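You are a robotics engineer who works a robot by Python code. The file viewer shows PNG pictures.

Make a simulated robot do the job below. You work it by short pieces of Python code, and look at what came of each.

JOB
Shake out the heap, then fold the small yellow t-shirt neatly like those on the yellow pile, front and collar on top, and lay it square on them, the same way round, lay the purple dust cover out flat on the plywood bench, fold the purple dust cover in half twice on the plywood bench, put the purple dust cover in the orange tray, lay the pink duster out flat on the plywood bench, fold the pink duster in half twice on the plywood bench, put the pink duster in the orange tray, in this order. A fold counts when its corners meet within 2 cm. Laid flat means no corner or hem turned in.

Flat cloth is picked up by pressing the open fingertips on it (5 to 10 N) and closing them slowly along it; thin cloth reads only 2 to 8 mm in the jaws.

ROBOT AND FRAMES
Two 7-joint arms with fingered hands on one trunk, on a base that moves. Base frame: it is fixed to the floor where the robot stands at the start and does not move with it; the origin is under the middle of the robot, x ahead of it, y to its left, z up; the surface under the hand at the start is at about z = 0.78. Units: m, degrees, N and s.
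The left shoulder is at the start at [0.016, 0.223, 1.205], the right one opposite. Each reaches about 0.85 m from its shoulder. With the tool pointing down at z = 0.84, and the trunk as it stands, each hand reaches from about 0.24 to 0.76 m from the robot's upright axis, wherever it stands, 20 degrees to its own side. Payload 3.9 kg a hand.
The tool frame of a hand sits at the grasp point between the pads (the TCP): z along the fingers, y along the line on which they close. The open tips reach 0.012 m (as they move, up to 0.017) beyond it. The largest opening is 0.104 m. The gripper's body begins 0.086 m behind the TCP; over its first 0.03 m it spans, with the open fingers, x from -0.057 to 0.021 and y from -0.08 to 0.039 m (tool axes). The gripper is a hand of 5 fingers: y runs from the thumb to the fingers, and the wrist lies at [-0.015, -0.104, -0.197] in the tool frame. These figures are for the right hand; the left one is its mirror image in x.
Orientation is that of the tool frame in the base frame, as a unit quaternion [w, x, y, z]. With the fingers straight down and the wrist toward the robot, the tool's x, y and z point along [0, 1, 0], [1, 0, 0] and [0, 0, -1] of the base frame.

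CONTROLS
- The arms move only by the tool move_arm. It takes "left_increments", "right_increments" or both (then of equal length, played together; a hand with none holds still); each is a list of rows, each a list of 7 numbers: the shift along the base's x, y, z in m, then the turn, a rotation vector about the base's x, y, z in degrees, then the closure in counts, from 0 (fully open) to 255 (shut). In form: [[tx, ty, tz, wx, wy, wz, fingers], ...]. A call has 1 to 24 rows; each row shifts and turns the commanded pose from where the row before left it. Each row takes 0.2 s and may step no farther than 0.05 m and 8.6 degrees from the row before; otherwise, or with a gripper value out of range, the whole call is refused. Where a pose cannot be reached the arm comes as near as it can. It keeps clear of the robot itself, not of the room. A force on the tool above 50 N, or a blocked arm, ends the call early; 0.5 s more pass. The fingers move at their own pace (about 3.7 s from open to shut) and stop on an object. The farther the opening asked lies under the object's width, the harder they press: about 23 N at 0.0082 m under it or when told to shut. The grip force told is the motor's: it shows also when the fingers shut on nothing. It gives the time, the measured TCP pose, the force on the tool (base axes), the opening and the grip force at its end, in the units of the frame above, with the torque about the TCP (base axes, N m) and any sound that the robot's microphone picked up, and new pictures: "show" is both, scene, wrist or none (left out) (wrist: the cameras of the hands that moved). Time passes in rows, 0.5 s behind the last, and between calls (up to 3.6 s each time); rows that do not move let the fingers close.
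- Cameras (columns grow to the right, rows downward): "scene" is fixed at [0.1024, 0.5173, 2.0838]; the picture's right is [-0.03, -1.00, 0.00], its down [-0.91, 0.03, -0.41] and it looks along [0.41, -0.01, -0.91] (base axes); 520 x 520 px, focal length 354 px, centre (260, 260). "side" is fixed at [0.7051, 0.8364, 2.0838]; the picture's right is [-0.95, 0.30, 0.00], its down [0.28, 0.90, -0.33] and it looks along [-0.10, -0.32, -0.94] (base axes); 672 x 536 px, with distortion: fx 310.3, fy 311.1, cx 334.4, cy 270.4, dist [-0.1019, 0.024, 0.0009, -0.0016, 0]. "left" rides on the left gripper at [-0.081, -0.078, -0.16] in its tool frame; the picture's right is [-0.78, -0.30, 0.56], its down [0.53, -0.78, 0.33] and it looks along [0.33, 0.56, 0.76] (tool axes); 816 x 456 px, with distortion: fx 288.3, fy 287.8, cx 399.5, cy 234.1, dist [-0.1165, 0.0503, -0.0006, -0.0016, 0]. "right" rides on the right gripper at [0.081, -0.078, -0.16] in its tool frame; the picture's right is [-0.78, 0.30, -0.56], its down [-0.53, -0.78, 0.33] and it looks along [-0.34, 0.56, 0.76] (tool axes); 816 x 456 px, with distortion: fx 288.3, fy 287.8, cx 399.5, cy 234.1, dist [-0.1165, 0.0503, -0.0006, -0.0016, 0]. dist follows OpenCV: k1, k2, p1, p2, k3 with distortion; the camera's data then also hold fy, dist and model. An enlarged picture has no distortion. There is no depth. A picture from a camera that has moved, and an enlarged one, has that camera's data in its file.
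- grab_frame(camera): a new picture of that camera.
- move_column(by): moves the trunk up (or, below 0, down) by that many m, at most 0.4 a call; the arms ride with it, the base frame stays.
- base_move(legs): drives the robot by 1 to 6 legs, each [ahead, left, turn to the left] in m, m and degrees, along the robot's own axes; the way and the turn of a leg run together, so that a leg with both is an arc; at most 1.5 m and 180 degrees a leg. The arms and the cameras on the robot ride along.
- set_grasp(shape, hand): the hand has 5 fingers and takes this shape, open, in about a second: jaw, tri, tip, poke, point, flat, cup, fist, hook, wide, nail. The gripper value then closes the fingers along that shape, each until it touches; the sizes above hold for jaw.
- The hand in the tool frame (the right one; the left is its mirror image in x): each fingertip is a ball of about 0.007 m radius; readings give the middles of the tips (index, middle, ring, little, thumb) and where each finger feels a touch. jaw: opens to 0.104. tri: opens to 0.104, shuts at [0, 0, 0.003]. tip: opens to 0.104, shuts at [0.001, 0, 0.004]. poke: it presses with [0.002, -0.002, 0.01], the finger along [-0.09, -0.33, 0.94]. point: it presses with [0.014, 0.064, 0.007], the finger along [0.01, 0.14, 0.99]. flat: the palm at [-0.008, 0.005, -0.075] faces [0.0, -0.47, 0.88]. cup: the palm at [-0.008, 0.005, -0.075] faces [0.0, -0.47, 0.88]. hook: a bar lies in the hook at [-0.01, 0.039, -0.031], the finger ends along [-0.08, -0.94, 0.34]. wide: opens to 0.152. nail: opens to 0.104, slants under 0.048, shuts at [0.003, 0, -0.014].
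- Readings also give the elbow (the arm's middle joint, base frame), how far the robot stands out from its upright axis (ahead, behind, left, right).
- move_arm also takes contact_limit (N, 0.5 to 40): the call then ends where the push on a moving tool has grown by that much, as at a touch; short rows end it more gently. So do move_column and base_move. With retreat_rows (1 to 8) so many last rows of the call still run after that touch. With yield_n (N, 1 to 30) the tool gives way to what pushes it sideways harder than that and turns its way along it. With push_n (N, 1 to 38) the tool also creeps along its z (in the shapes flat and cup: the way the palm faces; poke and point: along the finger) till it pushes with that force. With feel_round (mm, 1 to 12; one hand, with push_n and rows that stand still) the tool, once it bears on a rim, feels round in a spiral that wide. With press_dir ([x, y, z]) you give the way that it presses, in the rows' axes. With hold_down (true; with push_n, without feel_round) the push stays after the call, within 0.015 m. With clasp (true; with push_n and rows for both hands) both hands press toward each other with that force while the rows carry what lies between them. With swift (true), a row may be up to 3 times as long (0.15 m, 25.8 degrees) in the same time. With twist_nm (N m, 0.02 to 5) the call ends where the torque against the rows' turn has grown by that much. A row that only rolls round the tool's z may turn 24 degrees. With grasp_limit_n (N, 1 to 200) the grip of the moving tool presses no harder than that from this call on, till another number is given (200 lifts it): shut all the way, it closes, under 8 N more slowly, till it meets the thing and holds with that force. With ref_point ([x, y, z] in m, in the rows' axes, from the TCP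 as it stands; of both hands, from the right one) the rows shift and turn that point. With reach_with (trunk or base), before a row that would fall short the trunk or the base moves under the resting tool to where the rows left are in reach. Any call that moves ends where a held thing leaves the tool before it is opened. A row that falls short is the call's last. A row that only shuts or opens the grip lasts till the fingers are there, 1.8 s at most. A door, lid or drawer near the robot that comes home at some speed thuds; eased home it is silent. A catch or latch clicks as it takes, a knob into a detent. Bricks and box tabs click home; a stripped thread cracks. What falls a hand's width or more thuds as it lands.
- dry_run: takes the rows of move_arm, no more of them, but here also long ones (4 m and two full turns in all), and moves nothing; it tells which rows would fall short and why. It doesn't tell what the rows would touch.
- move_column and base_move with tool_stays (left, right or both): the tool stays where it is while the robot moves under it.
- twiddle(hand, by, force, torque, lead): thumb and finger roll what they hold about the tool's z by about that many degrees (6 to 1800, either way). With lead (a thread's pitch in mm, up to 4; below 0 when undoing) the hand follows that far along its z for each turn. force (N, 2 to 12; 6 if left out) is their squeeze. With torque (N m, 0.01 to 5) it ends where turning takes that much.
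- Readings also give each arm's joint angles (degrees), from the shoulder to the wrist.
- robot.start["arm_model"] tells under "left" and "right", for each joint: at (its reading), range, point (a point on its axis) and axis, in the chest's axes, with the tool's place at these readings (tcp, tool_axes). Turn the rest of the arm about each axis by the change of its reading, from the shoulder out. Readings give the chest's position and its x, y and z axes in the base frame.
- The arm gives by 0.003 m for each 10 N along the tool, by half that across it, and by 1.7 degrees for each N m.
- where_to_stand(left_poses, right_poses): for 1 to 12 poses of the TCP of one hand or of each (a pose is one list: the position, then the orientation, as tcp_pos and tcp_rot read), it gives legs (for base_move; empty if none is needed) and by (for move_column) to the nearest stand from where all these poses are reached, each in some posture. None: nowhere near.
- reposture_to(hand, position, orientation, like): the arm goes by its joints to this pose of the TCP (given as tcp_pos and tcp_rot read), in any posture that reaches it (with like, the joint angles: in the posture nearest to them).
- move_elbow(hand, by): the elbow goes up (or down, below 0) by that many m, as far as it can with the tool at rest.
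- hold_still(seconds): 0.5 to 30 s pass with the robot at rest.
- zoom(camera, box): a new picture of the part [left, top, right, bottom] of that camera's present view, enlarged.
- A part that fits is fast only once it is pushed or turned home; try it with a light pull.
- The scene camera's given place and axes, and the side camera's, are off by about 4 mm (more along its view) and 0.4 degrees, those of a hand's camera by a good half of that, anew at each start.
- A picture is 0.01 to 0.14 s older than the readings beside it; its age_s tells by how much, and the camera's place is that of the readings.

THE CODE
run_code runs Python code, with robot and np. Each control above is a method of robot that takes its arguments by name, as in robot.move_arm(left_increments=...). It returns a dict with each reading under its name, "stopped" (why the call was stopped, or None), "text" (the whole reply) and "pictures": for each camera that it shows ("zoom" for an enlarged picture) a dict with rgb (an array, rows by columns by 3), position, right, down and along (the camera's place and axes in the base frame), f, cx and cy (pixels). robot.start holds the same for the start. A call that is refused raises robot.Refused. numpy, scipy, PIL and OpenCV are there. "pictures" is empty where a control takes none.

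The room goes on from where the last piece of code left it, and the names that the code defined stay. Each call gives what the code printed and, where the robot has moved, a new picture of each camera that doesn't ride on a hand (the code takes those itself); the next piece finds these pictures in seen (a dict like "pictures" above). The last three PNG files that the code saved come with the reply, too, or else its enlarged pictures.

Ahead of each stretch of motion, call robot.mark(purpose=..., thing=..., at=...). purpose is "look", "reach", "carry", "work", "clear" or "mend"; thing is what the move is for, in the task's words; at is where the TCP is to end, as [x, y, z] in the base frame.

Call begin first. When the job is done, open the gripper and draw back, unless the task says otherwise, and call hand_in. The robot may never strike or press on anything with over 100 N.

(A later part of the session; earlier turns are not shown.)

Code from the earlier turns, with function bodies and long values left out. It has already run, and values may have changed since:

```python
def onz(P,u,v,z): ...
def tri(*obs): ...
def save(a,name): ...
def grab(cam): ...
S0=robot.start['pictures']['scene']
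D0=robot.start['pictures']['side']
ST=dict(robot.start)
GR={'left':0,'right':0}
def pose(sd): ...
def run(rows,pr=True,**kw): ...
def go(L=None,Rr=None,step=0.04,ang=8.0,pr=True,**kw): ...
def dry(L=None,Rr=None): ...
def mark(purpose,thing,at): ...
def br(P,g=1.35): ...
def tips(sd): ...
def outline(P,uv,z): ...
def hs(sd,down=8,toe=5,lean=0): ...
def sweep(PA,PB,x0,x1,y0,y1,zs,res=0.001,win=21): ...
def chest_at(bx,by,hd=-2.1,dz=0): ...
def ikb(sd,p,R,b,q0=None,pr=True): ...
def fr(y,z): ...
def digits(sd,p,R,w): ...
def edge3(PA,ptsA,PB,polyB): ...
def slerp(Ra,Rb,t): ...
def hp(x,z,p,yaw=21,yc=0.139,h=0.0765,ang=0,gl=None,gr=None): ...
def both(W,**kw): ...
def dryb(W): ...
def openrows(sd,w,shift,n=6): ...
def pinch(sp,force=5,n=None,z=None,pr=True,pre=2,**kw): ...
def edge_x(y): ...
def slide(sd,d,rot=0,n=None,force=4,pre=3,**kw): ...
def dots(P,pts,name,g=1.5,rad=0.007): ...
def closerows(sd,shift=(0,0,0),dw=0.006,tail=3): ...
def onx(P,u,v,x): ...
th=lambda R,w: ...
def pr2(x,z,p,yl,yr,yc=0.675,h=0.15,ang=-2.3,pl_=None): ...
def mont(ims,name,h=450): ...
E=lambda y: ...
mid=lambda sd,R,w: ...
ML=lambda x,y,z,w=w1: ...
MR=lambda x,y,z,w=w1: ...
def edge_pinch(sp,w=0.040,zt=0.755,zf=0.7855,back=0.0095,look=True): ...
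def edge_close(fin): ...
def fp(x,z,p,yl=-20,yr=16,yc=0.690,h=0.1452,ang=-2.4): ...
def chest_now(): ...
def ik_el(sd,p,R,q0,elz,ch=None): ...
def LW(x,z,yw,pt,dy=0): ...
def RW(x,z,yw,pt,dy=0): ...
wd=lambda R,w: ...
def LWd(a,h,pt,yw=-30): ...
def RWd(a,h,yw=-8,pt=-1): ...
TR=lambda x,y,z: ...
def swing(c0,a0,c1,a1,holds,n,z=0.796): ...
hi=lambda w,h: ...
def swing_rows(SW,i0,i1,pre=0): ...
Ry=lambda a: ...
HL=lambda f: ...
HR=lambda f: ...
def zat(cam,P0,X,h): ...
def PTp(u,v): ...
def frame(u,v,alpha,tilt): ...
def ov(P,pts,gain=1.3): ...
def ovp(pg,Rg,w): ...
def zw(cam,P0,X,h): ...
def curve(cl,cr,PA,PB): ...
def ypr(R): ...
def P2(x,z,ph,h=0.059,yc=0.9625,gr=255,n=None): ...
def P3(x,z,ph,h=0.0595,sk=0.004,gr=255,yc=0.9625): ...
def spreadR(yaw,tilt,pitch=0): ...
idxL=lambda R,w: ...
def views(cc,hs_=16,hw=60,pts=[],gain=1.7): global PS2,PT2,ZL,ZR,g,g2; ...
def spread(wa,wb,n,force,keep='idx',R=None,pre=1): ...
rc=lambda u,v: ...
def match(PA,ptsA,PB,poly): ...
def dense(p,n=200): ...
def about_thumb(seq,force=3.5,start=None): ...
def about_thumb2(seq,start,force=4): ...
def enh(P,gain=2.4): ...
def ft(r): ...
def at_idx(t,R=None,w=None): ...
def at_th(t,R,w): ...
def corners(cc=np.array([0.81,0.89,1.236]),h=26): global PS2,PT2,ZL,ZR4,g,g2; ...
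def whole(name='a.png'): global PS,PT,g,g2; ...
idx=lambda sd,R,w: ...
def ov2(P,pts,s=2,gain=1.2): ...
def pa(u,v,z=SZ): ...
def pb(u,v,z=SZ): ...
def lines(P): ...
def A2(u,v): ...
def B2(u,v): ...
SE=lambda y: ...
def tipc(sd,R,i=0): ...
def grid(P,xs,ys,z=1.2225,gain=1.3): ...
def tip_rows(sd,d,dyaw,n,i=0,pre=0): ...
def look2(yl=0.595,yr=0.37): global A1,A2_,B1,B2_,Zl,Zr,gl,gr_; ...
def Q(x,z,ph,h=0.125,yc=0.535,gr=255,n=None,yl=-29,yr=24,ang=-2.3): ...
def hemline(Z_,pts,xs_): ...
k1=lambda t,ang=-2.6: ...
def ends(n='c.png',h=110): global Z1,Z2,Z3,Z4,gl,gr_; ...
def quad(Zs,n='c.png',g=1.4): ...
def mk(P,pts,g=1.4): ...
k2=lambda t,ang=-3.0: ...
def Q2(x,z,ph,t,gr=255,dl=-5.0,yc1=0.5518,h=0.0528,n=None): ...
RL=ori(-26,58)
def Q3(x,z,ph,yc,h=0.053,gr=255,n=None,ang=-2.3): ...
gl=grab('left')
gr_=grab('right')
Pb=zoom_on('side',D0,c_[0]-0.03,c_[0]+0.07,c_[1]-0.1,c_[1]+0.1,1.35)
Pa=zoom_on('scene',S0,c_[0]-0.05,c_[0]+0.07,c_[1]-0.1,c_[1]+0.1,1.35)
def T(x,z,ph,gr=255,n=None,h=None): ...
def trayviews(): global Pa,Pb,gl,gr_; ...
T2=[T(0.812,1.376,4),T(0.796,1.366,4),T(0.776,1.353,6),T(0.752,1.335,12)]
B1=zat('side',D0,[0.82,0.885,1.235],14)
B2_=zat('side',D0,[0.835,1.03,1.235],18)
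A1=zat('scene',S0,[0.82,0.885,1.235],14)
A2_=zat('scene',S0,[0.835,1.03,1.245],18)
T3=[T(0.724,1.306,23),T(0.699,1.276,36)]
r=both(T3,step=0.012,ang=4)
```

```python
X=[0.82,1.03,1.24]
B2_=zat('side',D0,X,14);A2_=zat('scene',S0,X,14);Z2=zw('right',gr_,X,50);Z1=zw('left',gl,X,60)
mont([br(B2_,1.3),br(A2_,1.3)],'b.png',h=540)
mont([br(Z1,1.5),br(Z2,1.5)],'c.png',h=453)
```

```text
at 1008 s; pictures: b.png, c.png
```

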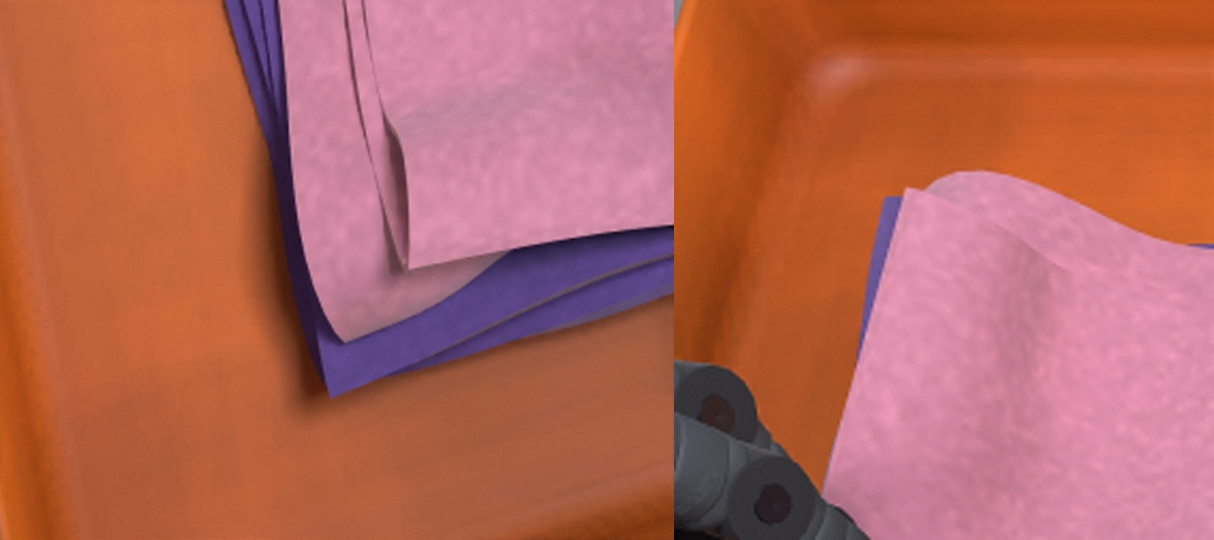

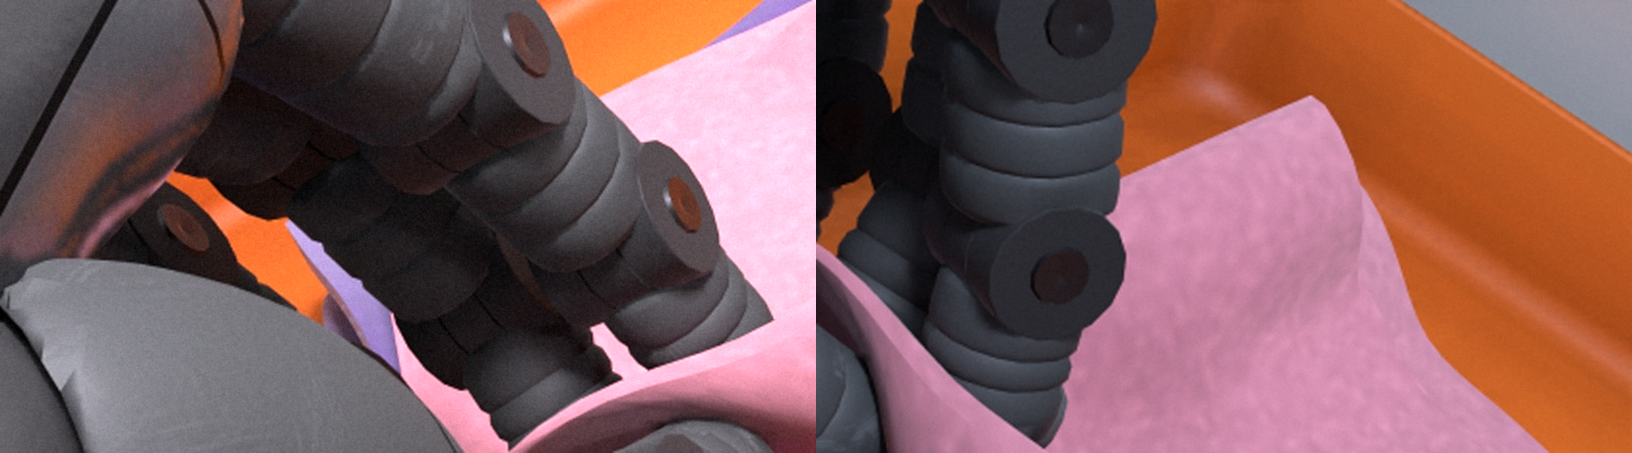

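```python
kb=B2_['rgb'].shape[0]/540;ka=A2_['rgb'].shape[0]/540;wB=int(B2_['rgb'].shape[1]/kb)
SB=lambda u,v:(B2_,u*kb,v*kb);SA=lambda u,v:(A2_,(u-wB)*ka,v*ka)
print('top corner',tri(SB(408,268),SA(906,188)),tri(SB(408,268),SA(906,188),(Z2,1310-816,96)))
print('purple corner',tri(SB(330,397),SA(884,197)))
print('lower far hem');edge3(A2_,[SA(*p)[1:] for p in [(926,190),(945,176),(980,171),(1030,181),(1100,215),(1170,243)]],B2_,[SB(*p)[1:] for p in [(343,342),(325,315),(305,265),(294,210),(288,130),(280,0)]])
for z in(1.235,1.245,1.255): print(z,onz(*SB(343,342),z).round(3),onz(*SB(500,255),z).round(3))
```

```text
top corner (array([0.8076, 1.0213, 1.2758]), [0.0026, 0.0026]) (array([0.8082, 1.0219, 1.2737]), [0.0027, 0.0027, 0.0007])
purple corner (array([0.8278, 1.0406, 1.2505]), [0.0026, 0.0026])
lower far hem
(242.66666666666666, 182.96296296296296) [0.824 1.027 1.258] [0.0, 0.0] [314. 290.]
(260.96296296296293, 169.48148148148147) [0.824 1.022 1.261] [0.0, 0.0] [304. 264.]
(294.66666666666663, 164.66666666666666) [0.823 1.015 1.262] [0.0, 0.0] [295. 218.]
(342.8148148148148, 174.29629629629628) [0.822 1.006 1.261] [0.0001, 0.0001] [289. 156.]
(410.2222222222222, 207.03703703703704) [0.821 0.997 1.253] [0.0, 0.0] [284.  80.]
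(477.6296296296296, 234.0) [0.82  0.988 1.247] [0.0001, 0.0001] [279.   3.]
1.235 [0.825 1.04  1.235] [0.796 1.036 1.235]
1.245 [0.823 1.038 1.245] [0.795 1.034 1.245]
1.255 [0.822 1.035 1.255] [0.794 1.031 1.255]
at 1008 s; pictures: none, as the robot has not moved
```

```python
rows={}
for sd in('left','right'):
    p,R=pose(sd);sh=(mid(sd,R,0.003)-mid(sd,R,0.032))*[0.75,0,0]+[0,0,0.003]
    rows[sd+'_increments']=openrows(sd,0.032,[float(x) for x in sh]);print(sh.round(4),(p+sh+th(R,0.032)).round(3),(p+sh+R@[0,-0.061,-0.05]).round(3))
mark('clear','pink duster',pose('left')[0]+[-0.01,0,0.003])
r=run(rows);ft(r)
for sd in('left','right'): print(np.round(tips(sd),3).tolist())
trayviews()
ends(h=130)
```

```text
[-0.0096  0.      0.003 ] [0.672 1.018 1.267] [0.622 1.046 1.298]
[-0.0097  0.      0.003 ] [0.668 0.909 1.268] [0.617 0.884 1.3  ]
  | left joints allow a turn about the tool's z of: [60.0, -120.0]
  | right joints allow a turn about the tool's z of: [70.0, -80.0]
  | stops so far: 1, the hardest at 63 N
  L [0.6914 1.0136 1.2784] ypr [-15.  24. -16.] F [0.0, 0.0, 0.3] w 0.0338 g 0.1 q [72, 28, -24, 75, 61, -73, 6] el [0.32, 1.167, 1.2029]
  R [0.687  0.9132 1.2798] ypr [13. 24. 14.] F [0.1, -0.4, -0.5] w 0.0302 g 0.1 q [90, 6, -63, 72, 41, -66, 56] el [0.408, 0.564, 1.284]
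  t 1009.6 base [0.0521, 0.7785, 4.0] chest [0.0268, 0.7772, 1.2779]
[[0.711, 1.001, 1.286], [0.717, 1.016, 1.282], [0.723, 1.033, 1.28], [0.724, 1.05, 1.288], [0.672, 1.018, 1.266]]
[[0.707, 0.925, 1.287], [0.712, 0.909, 1.282], [0.716, 0.893, 1.283], [0.72, 0.874, 1.29], [0.667, 0.91, 1.267]]
at 1010 s; pictures: scene, side, b.png, a.png, c.png
```

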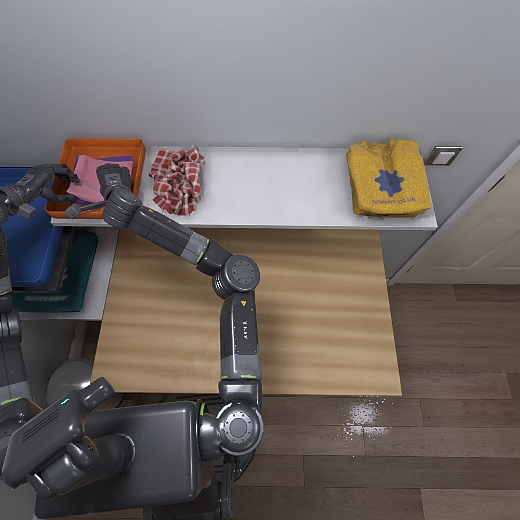

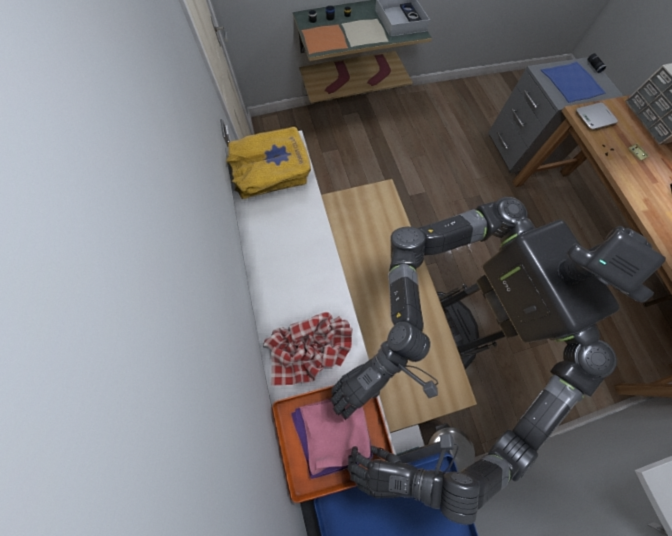

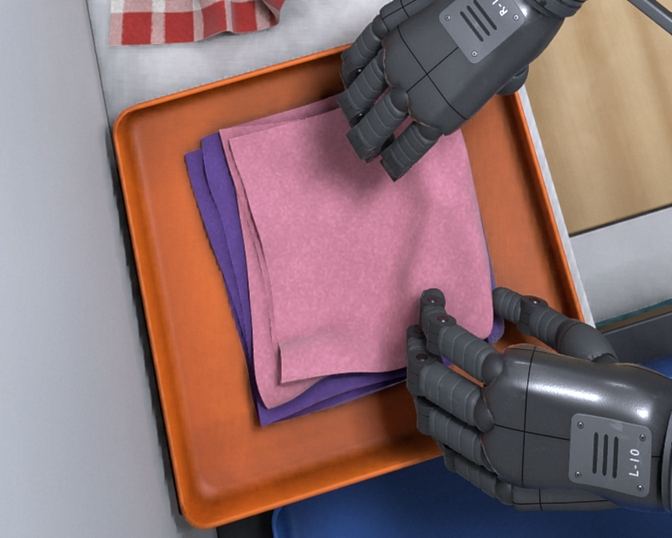

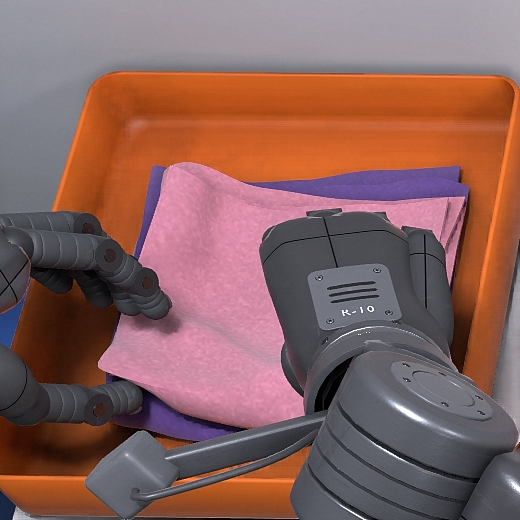

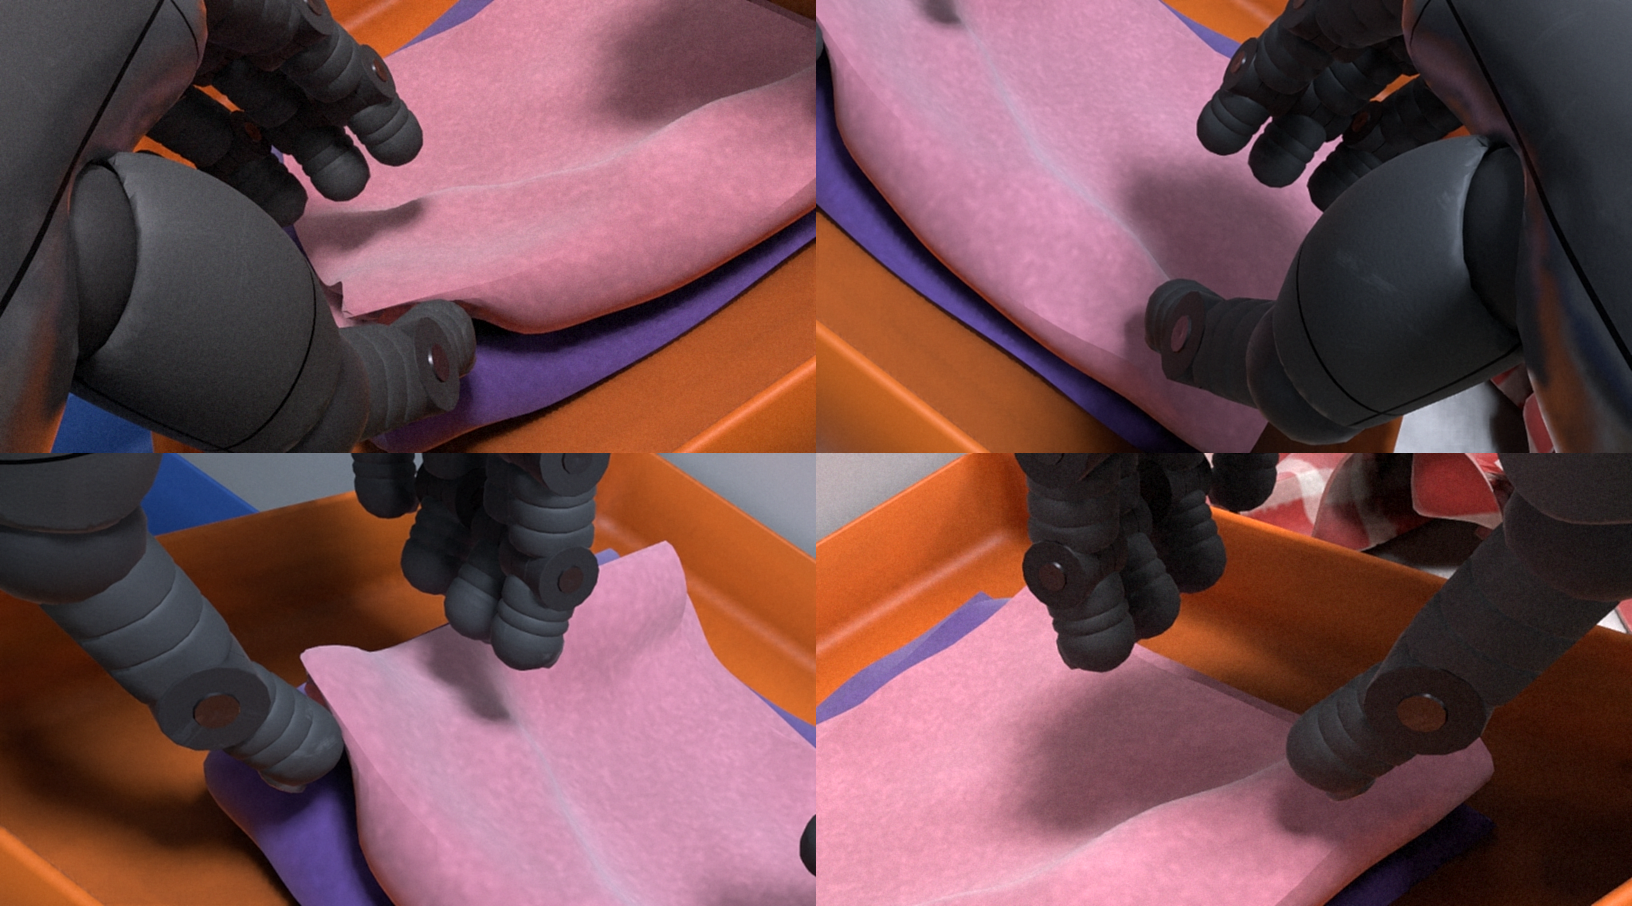

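```python
gL,gR=GR['left'],GR['right']
st=[[-0.007,0,0.002],[-0.007,0,0.004],[-0.009,0,0.012],[-0.012,0,0.022],[-0.018,0,0.025],[-0.022,0,0.02]]
ly=[0,0,0.001,0.004,0.008,0.008]
mark('clear','pink duster',pose('left')[0]+np.sum(st,0)+[0,0.021,0])
r=run({'left_increments':[[s[0],y,s[2],0,0,0,gL] for s,y in zip(st,ly)],'right_increments':[[s[0],-1.5*y,s[2],0,0,0,gR] for s,y in zip(st,ly)]})
trayviews()
X=[0.82,1.03,1.255];B2_=zat('side',D0,X,14);A2_=zat('scene',S0,X,14)
X=[0.82,0.885,1.235];B1=zat('side',D0,X,14);A1=zat('scene',S0,X,14)
f=lambda P: np.clip(br(P,1.3),0,255).astype(np.uint8)[:520]
save(np.vstack([np.hstack([f(B2_),f(A2_)]),np.hstack([f(B1),f(A1)])]),'c.png');print(B2_['rgb'].shape,B1['rgb'].shape)
```

```text
| left joints allow a turn about the tool's z of: [80.0, -140.0]
  | right joints allow a turn about the tool's z of: [90.0, -110.0]
  | stops so far: 1, the hardest at 63 N
  L [0.6154 1.0346 1.3635] ypr [-15.  24. -16.] F [-0.4, -0.4, 0.3] w 0.0338 g 0.0 q [78, 34, -21, 85, 66, -86, 14] el [0.308, 1.196, 1.238]
  R [0.6111 0.8816 1.3649] ypr [13. 24. 14.] F [0.2, -0.2, -0.7] w 0.0305 g 0.1 q [97, 11, -58, 86, 47, -81, 60] el [0.403, 0.532, 1.327]
  t 1012.1 base [0.0521, 0.7785, 4.0] chest [0.0262, 0.7772, 1.2767]
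(538, 672, 3) (538, 672, 3)
at 1012 s; pictures: scene, side, b.png, a.png, c.png
```

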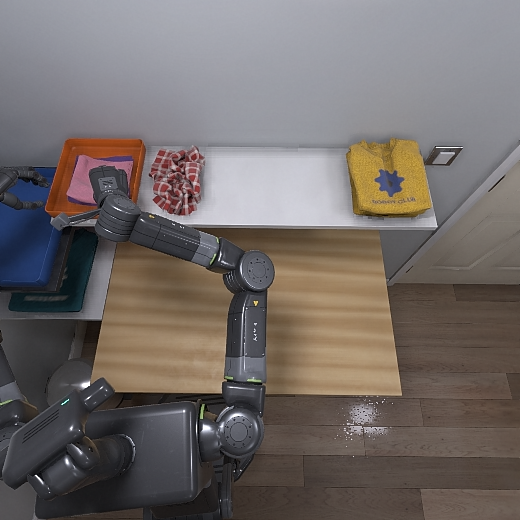

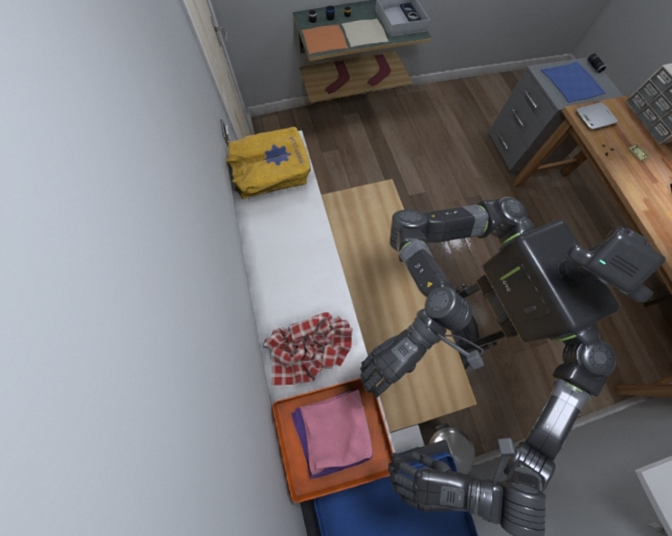

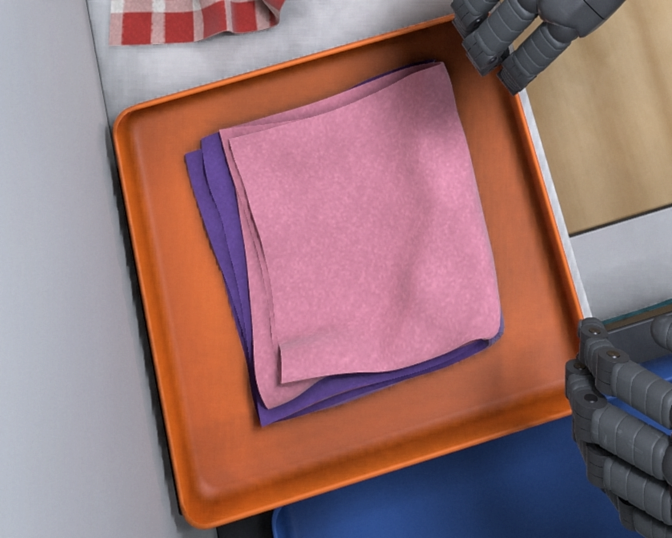

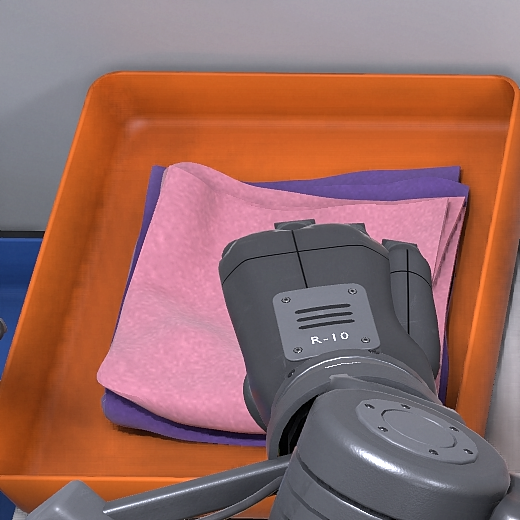

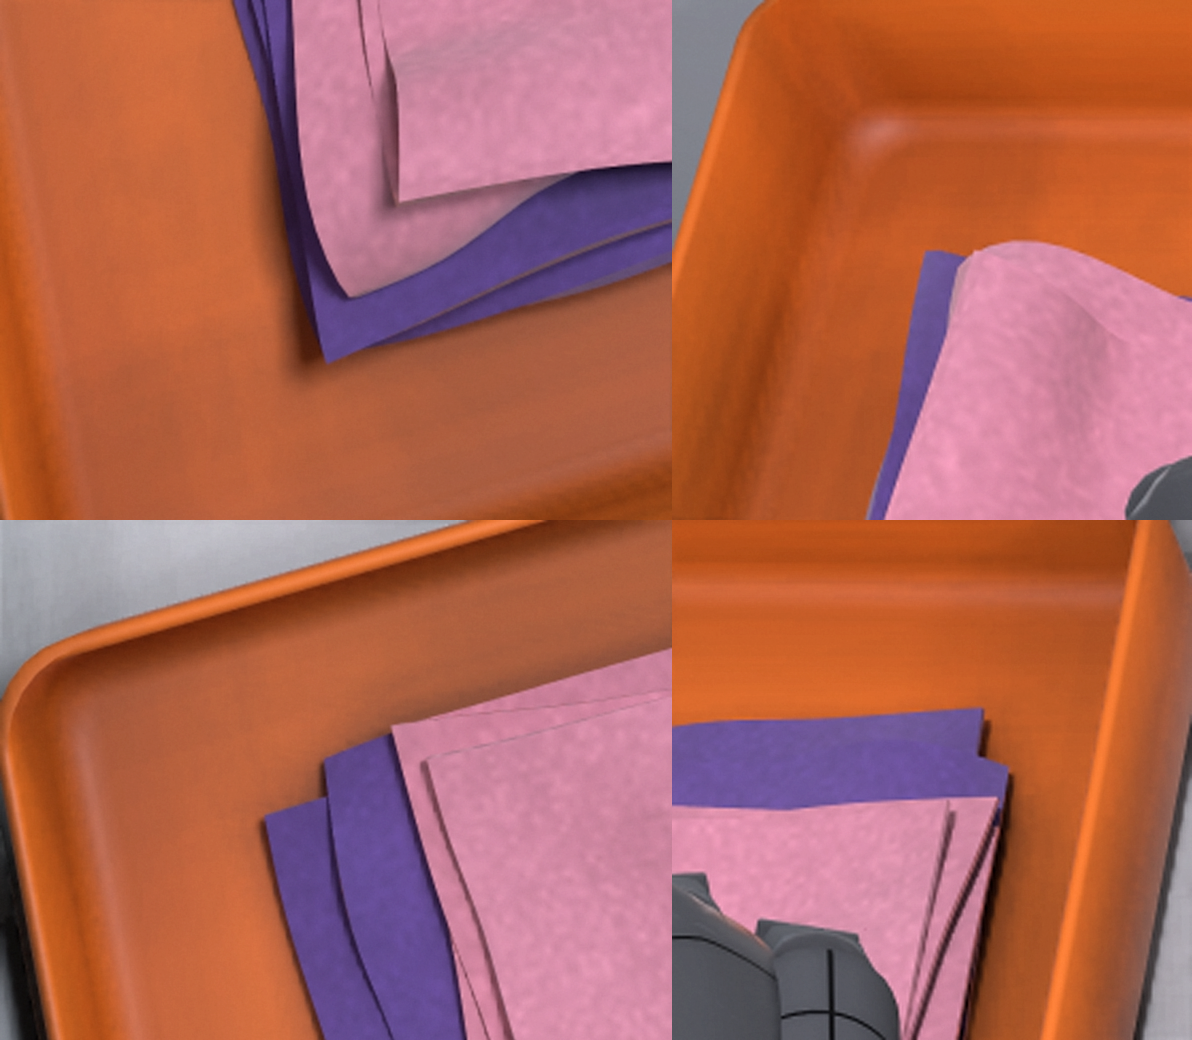

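```python
Z1=zw('left',gl,[0.81,1.025,1.26],45);Z2=zw('right',gr_,[0.81,1.025,1.26],45);Z3=zw('left',gl,[0.815,0.88,1.235],40);Z4=zw('right',gr_,[0.815,0.88,1.235],40)
quad([Z1,Z2,Z3,Z4],g=1.3)
print('pink L top',tri((B2_,399,201),(A2_,975-672,251)))
print('pink L low',tri((B2_,350,296),(A2_,961-672,265)))
print('purple L top',tri((B2_,326,361),(A2_,926-672,251)))
print('pink R top',tri((B1,426,761-520),(A1,948-672,800-520)))
print('pink R 2nd',tri((B1,393,725-520),(A1,996-672,797-520)))
print('purple R top',tri((B1,324,760-520),(A1,1008-672,768-520)))
print('purple R low',tri((B1,265,816-520),(A1,982-672,709-520)))
```

```text
pink L top (array([0.8078, 1.0168, 1.2738]), [0.0027, 0.0027])
pink L low (array([0.8217, 1.0313, 1.254 ]), [0.0031, 0.0031])
purple L top (array([0.8282, 1.0399, 1.2507]), [0.0027, 0.0027])
pink R top (array([0.8059, 0.8815, 1.2452]), [0.0025, 0.0025])
pink R 2nd (array([0.8104, 0.8745, 1.2404]), [0.0023, 0.0023])
purple R top (array([0.8248, 0.8768, 1.2314]), [0.0023, 0.0023])
purple R low (array([0.8368, 0.8823, 1.2339]), [0.0024, 0.0024])
at 1012 s; pictures: c.png
```

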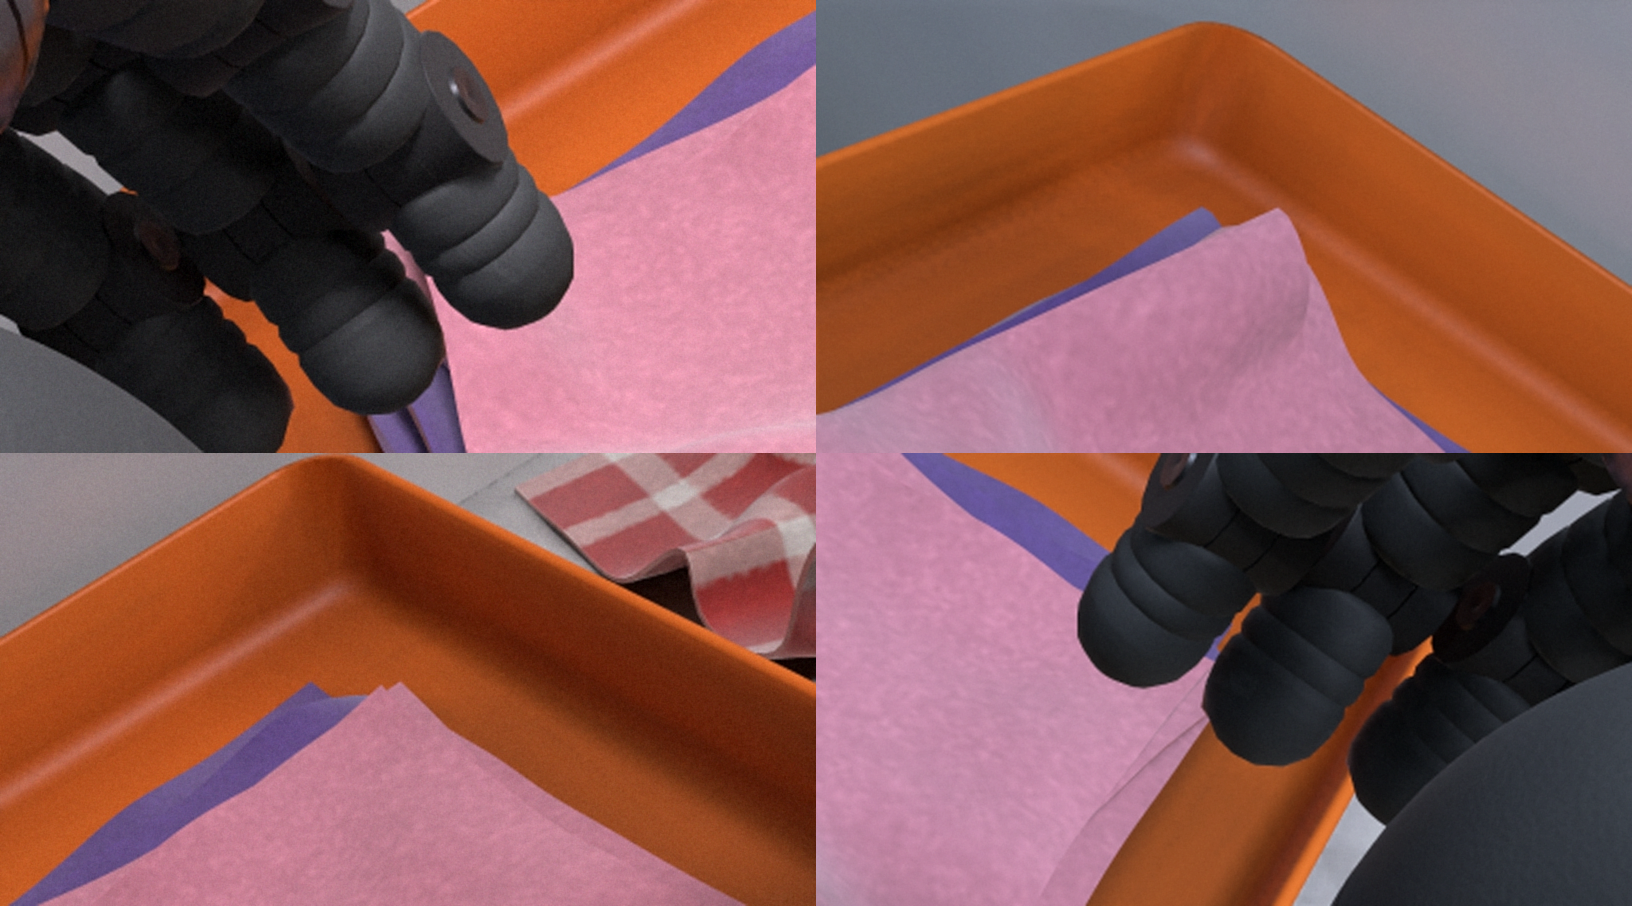

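```python
ed=edge3(B2_,[(399,201),(500,184),(600,170)],Z2,[(1280-816,209),(1225-816,228),(1100-816,290),(980-816,347),(850-816,405)])
Rs=Ry(29)@RL;tv=Rs@np.array(ST['left_fingertips'][4])
P1=np.array([0.782,1.0105,1.2715]);P2=P1+[0.015,0.004,0.0]
WL=[(P1+[-0.06,0.005,0.055]-tv,Rs,None),(P1+[-0.004,0,0.022]-tv,Rs,None,3),(P1-tv,Rs,None,3),(P2-tv,Rs,None,4)]
dry([w[:3] for w in WL]);digits('left',P2-tv,Rs,0.034)
ikb('left',P2-tv,Rs,(0.0521,0.7785,4.0,0.0))
```

```text
(399, 201) [0.807 1.021 1.268] [0.0, 0.0] [441. 217.]
(500, 184) [0.791 1.023 1.267] [0.0001, 0.0001] [383. 241.]
(600, 170) [0.776 1.028 1.261] [0.0, 0.0] [310. 277.]
every row is in reach
   idx [0.834 0.997 1.296]   mid [0.84  1.012 1.293]   ring [0.845 1.029 1.292]   lit [0.845 1.048 1.301]   th [0.796 1.014 1.271]   ringPIP [0.845 1.042 1.335]   litPIP [0.845 1.06  1.338]   thIP [0.769 1.028 1.282]   thB [0.744 1.042 1.297]   wrist [0.654 1.12  1.394]   cam [0.654 1.014 1.397]
l [0.815 1.01  1.286] [92, 11, -22, 21, 65, -54, -28] err 0.0 0.0 el [0.37 1.08 1.3 ] wr [0.65 1.12 1.39]
at 1012 s; pictures: scene, side
```

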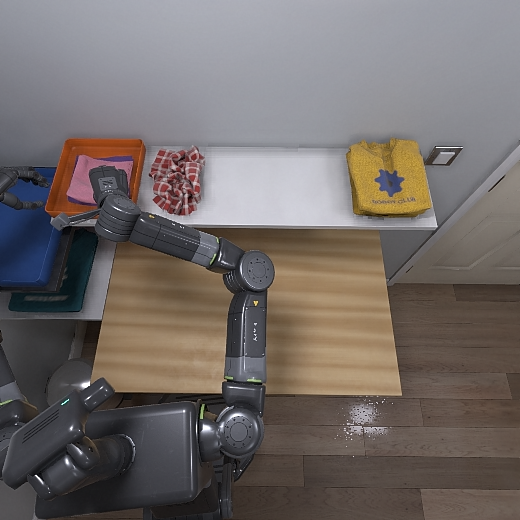

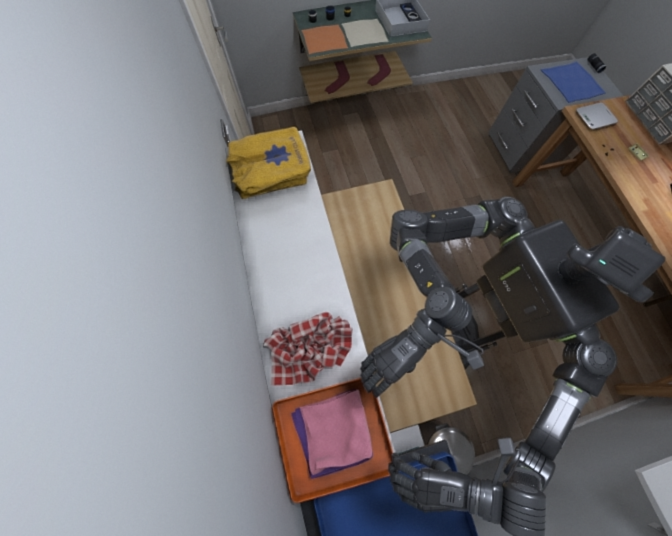

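```python
Rs=Ry(26)@RL;tv=Rs@np.array(ST['left_fingertips'][4])
P1=np.array([0.781,1.012,1.268]);P2=P1+[0.015,0.004,0.0]
mark('mend','pink duster',P1-tv)
r=go([(P1+[-0.06,0.005,0.058]-tv,Rs,None),(P1+[-0.003,-0.001,0.022]-tv,Rs,None,3),(P1-tv,Rs,None,4)],None,step=0.03);ft(r)
print(np.round(tips('left'),3).tolist())
def lookL():
    global gl,gr_,Z1,Z2,B2_,A2_,B1,A1
    gl=grab('left');gr_=grab('right');X=[0.80,1.025,1.26]
    Z1=zw('left',gl,X,110);Z2=zw('right',gr_,X,50);B2_=zat('side',D0,[0.82,1.03,1.255],14);A2_=zat('scene',S0,[0.82,1.03,1.255],14)
    X=[0.82,0.885,1.235];B1=zat('side',D0,X,14);A1=zat('scene',S0,X,14)
    mont([br(Z1,1.3),br(Z2,1.3)],'b.png',h=453)
    save(np.vstack([np.hstack([f(B2_),f(A2_)]),np.hstack([f(B1),f(A1)])]),'c.png')
lookL()
```

```text
| left joints allow a turn about the tool's z of: [10.0, -80.0]
  | stops so far: 1, the hardest at 63 N
  L [0.7985 1.0066 1.2837] ypr [-17.  33. -13.] F [-0.6, 0.1, 0.5] w 0.0338 g 0.0 q [82, 15, -23, 42, 62, -55, -18] el [0.357, 1.104, 1.251]
  R [0.6111 0.8812 1.3648] ypr [13. 24. 14.] F [0.1, -0.2, -0.7] w 0.0305 g 0.1 q [97, 11, -58, 86, 47, -81, 60] el [0.403, 0.532, 1.327]
  t 1015.2 base [0.0521, 0.7785, 4.0] chest [0.0269, 0.7767, 1.2767]
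[[0.817, 0.994, 1.295], [0.823, 1.009, 1.291], [0.829, 1.026, 1.291], [0.829, 1.043, 1.299], [0.781, 1.012, 1.268]]
at 1015 s; pictures: scene, side, b.png, c.png
```

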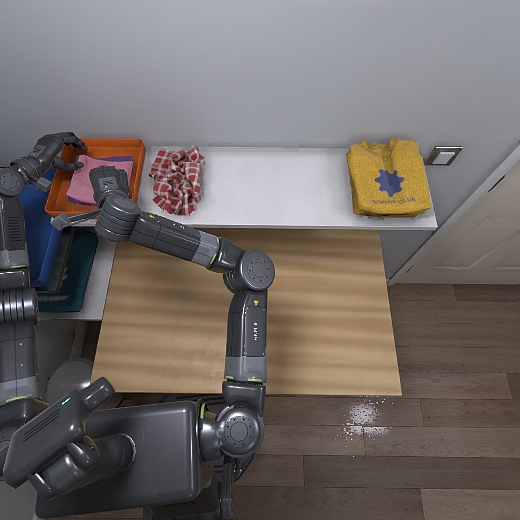

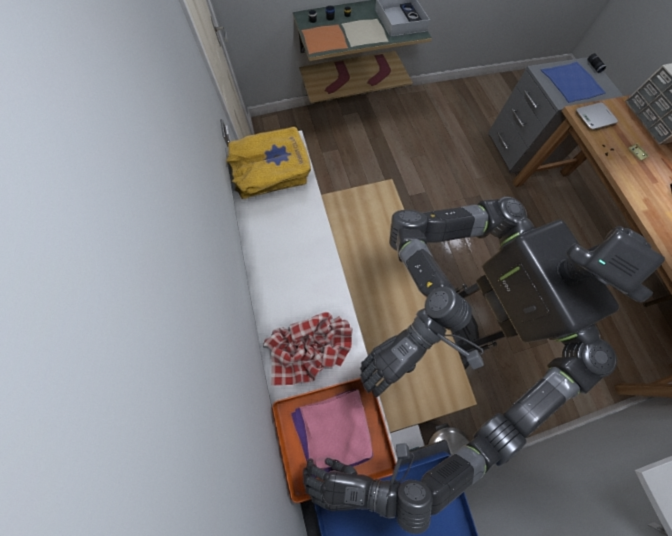

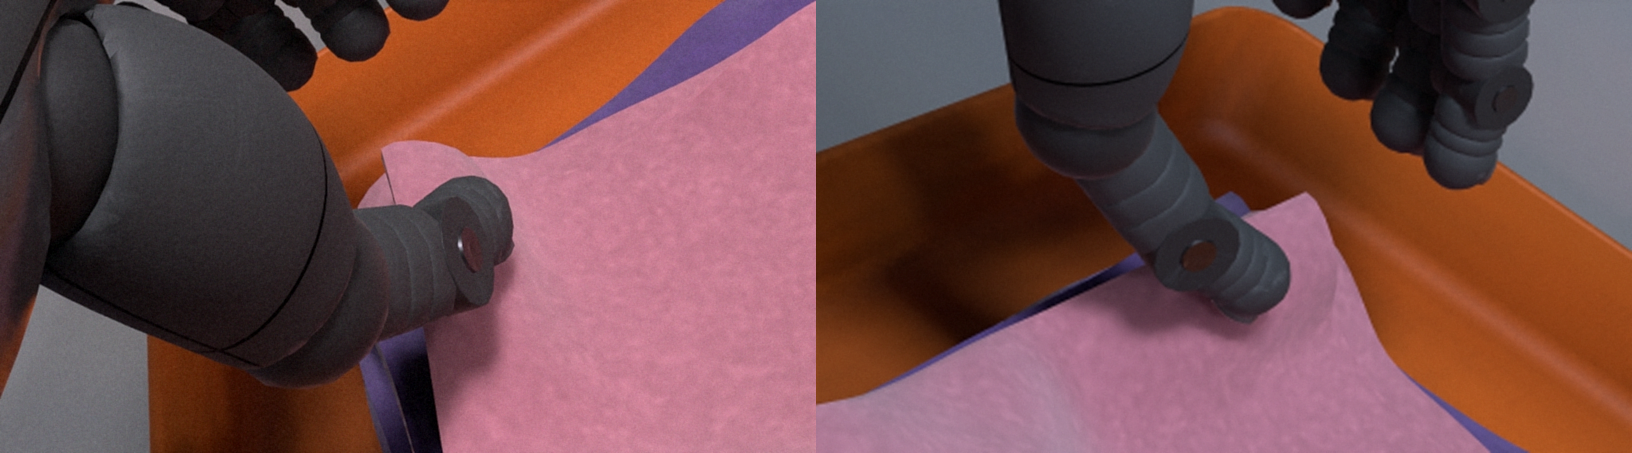

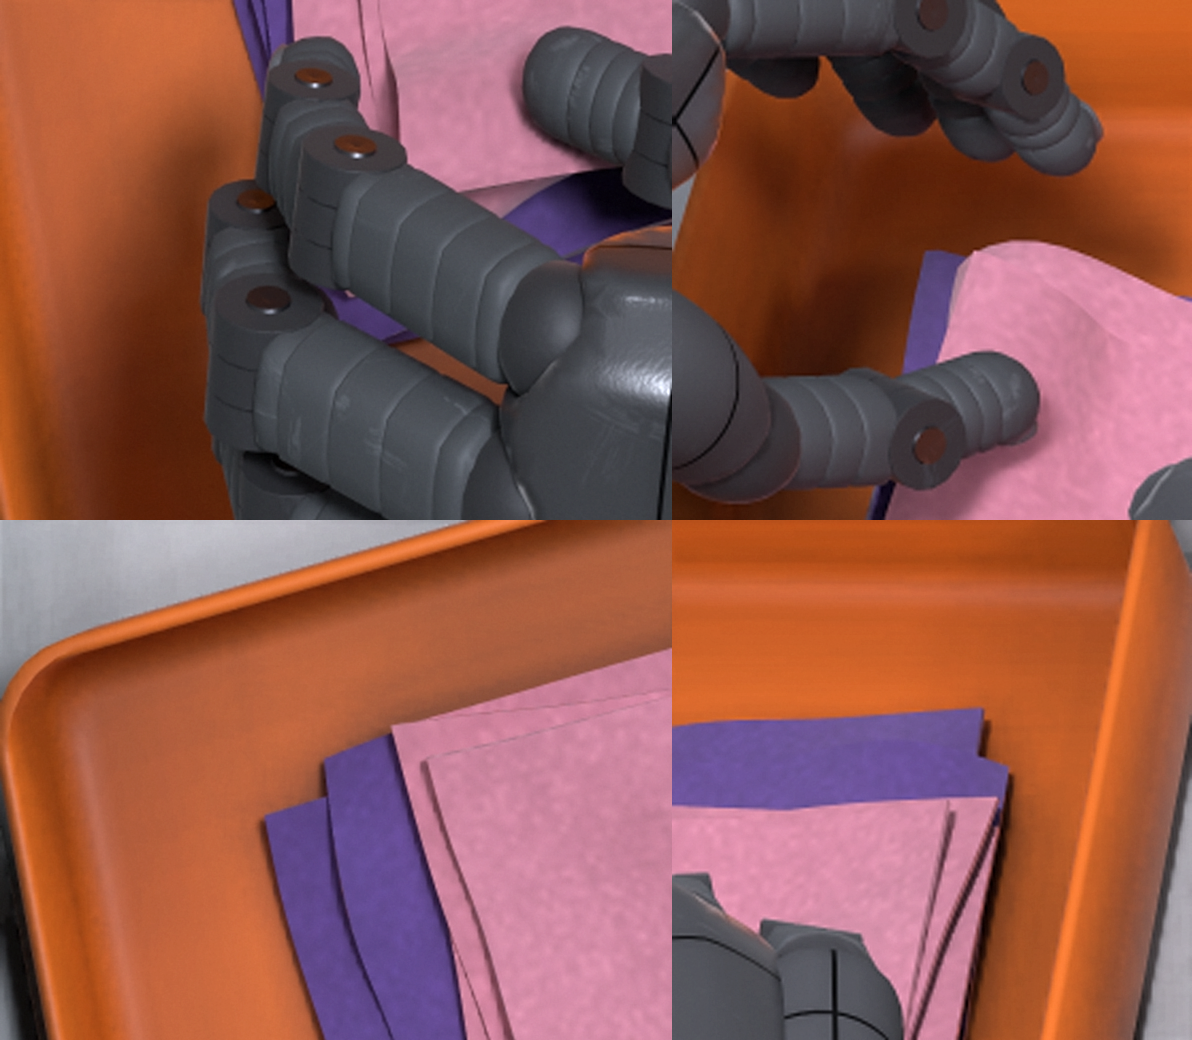

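```python
gL=GR['left']
mark('mend','pink duster',pose('left')[0]+[0.013,0.004,-0.007])
r=run({'left_increments':[[0.0005,0.0005,-0.0035,0,0,0,gL]]*2+[[0.003,0.0008,0,0,0,0,gL]]*4});ft(r)
print(np.round(tips('left'),3).tolist())
lookL()
```

```text
| left joints allow a turn about the tool's z of: [0.0, -80.0]
  | stops so far: 1, the hardest at 63 N
  L [0.8121 1.0111 1.2759] ypr [-17.  33. -13.] F [-0.4, -0.1, 0.4] w 0.0338 g 0.1 q [85, 13, -22, 33, 64, -53, -25] el [0.362, 1.093, 1.267]
  R [0.6112 0.8811 1.3648] ypr [13. 24. 14.] F [0.0, -0.3, -0.8] w 0.0305 g 0.1 q [97, 11, -58, 86, 47, -81, 60] el [0.403, 0.532, 1.327]
  t 1016.8 base [0.0521, 0.7785, 4.0] chest [0.027, 0.7766, 1.2767]
[[0.83, 0.999, 1.287], [0.837, 1.014, 1.284], [0.843, 1.031, 1.283], [0.843, 1.047, 1.291], [0.795, 1.016, 1.26]]
at 1017 s; pictures: scene, side, b.png, c.png
```

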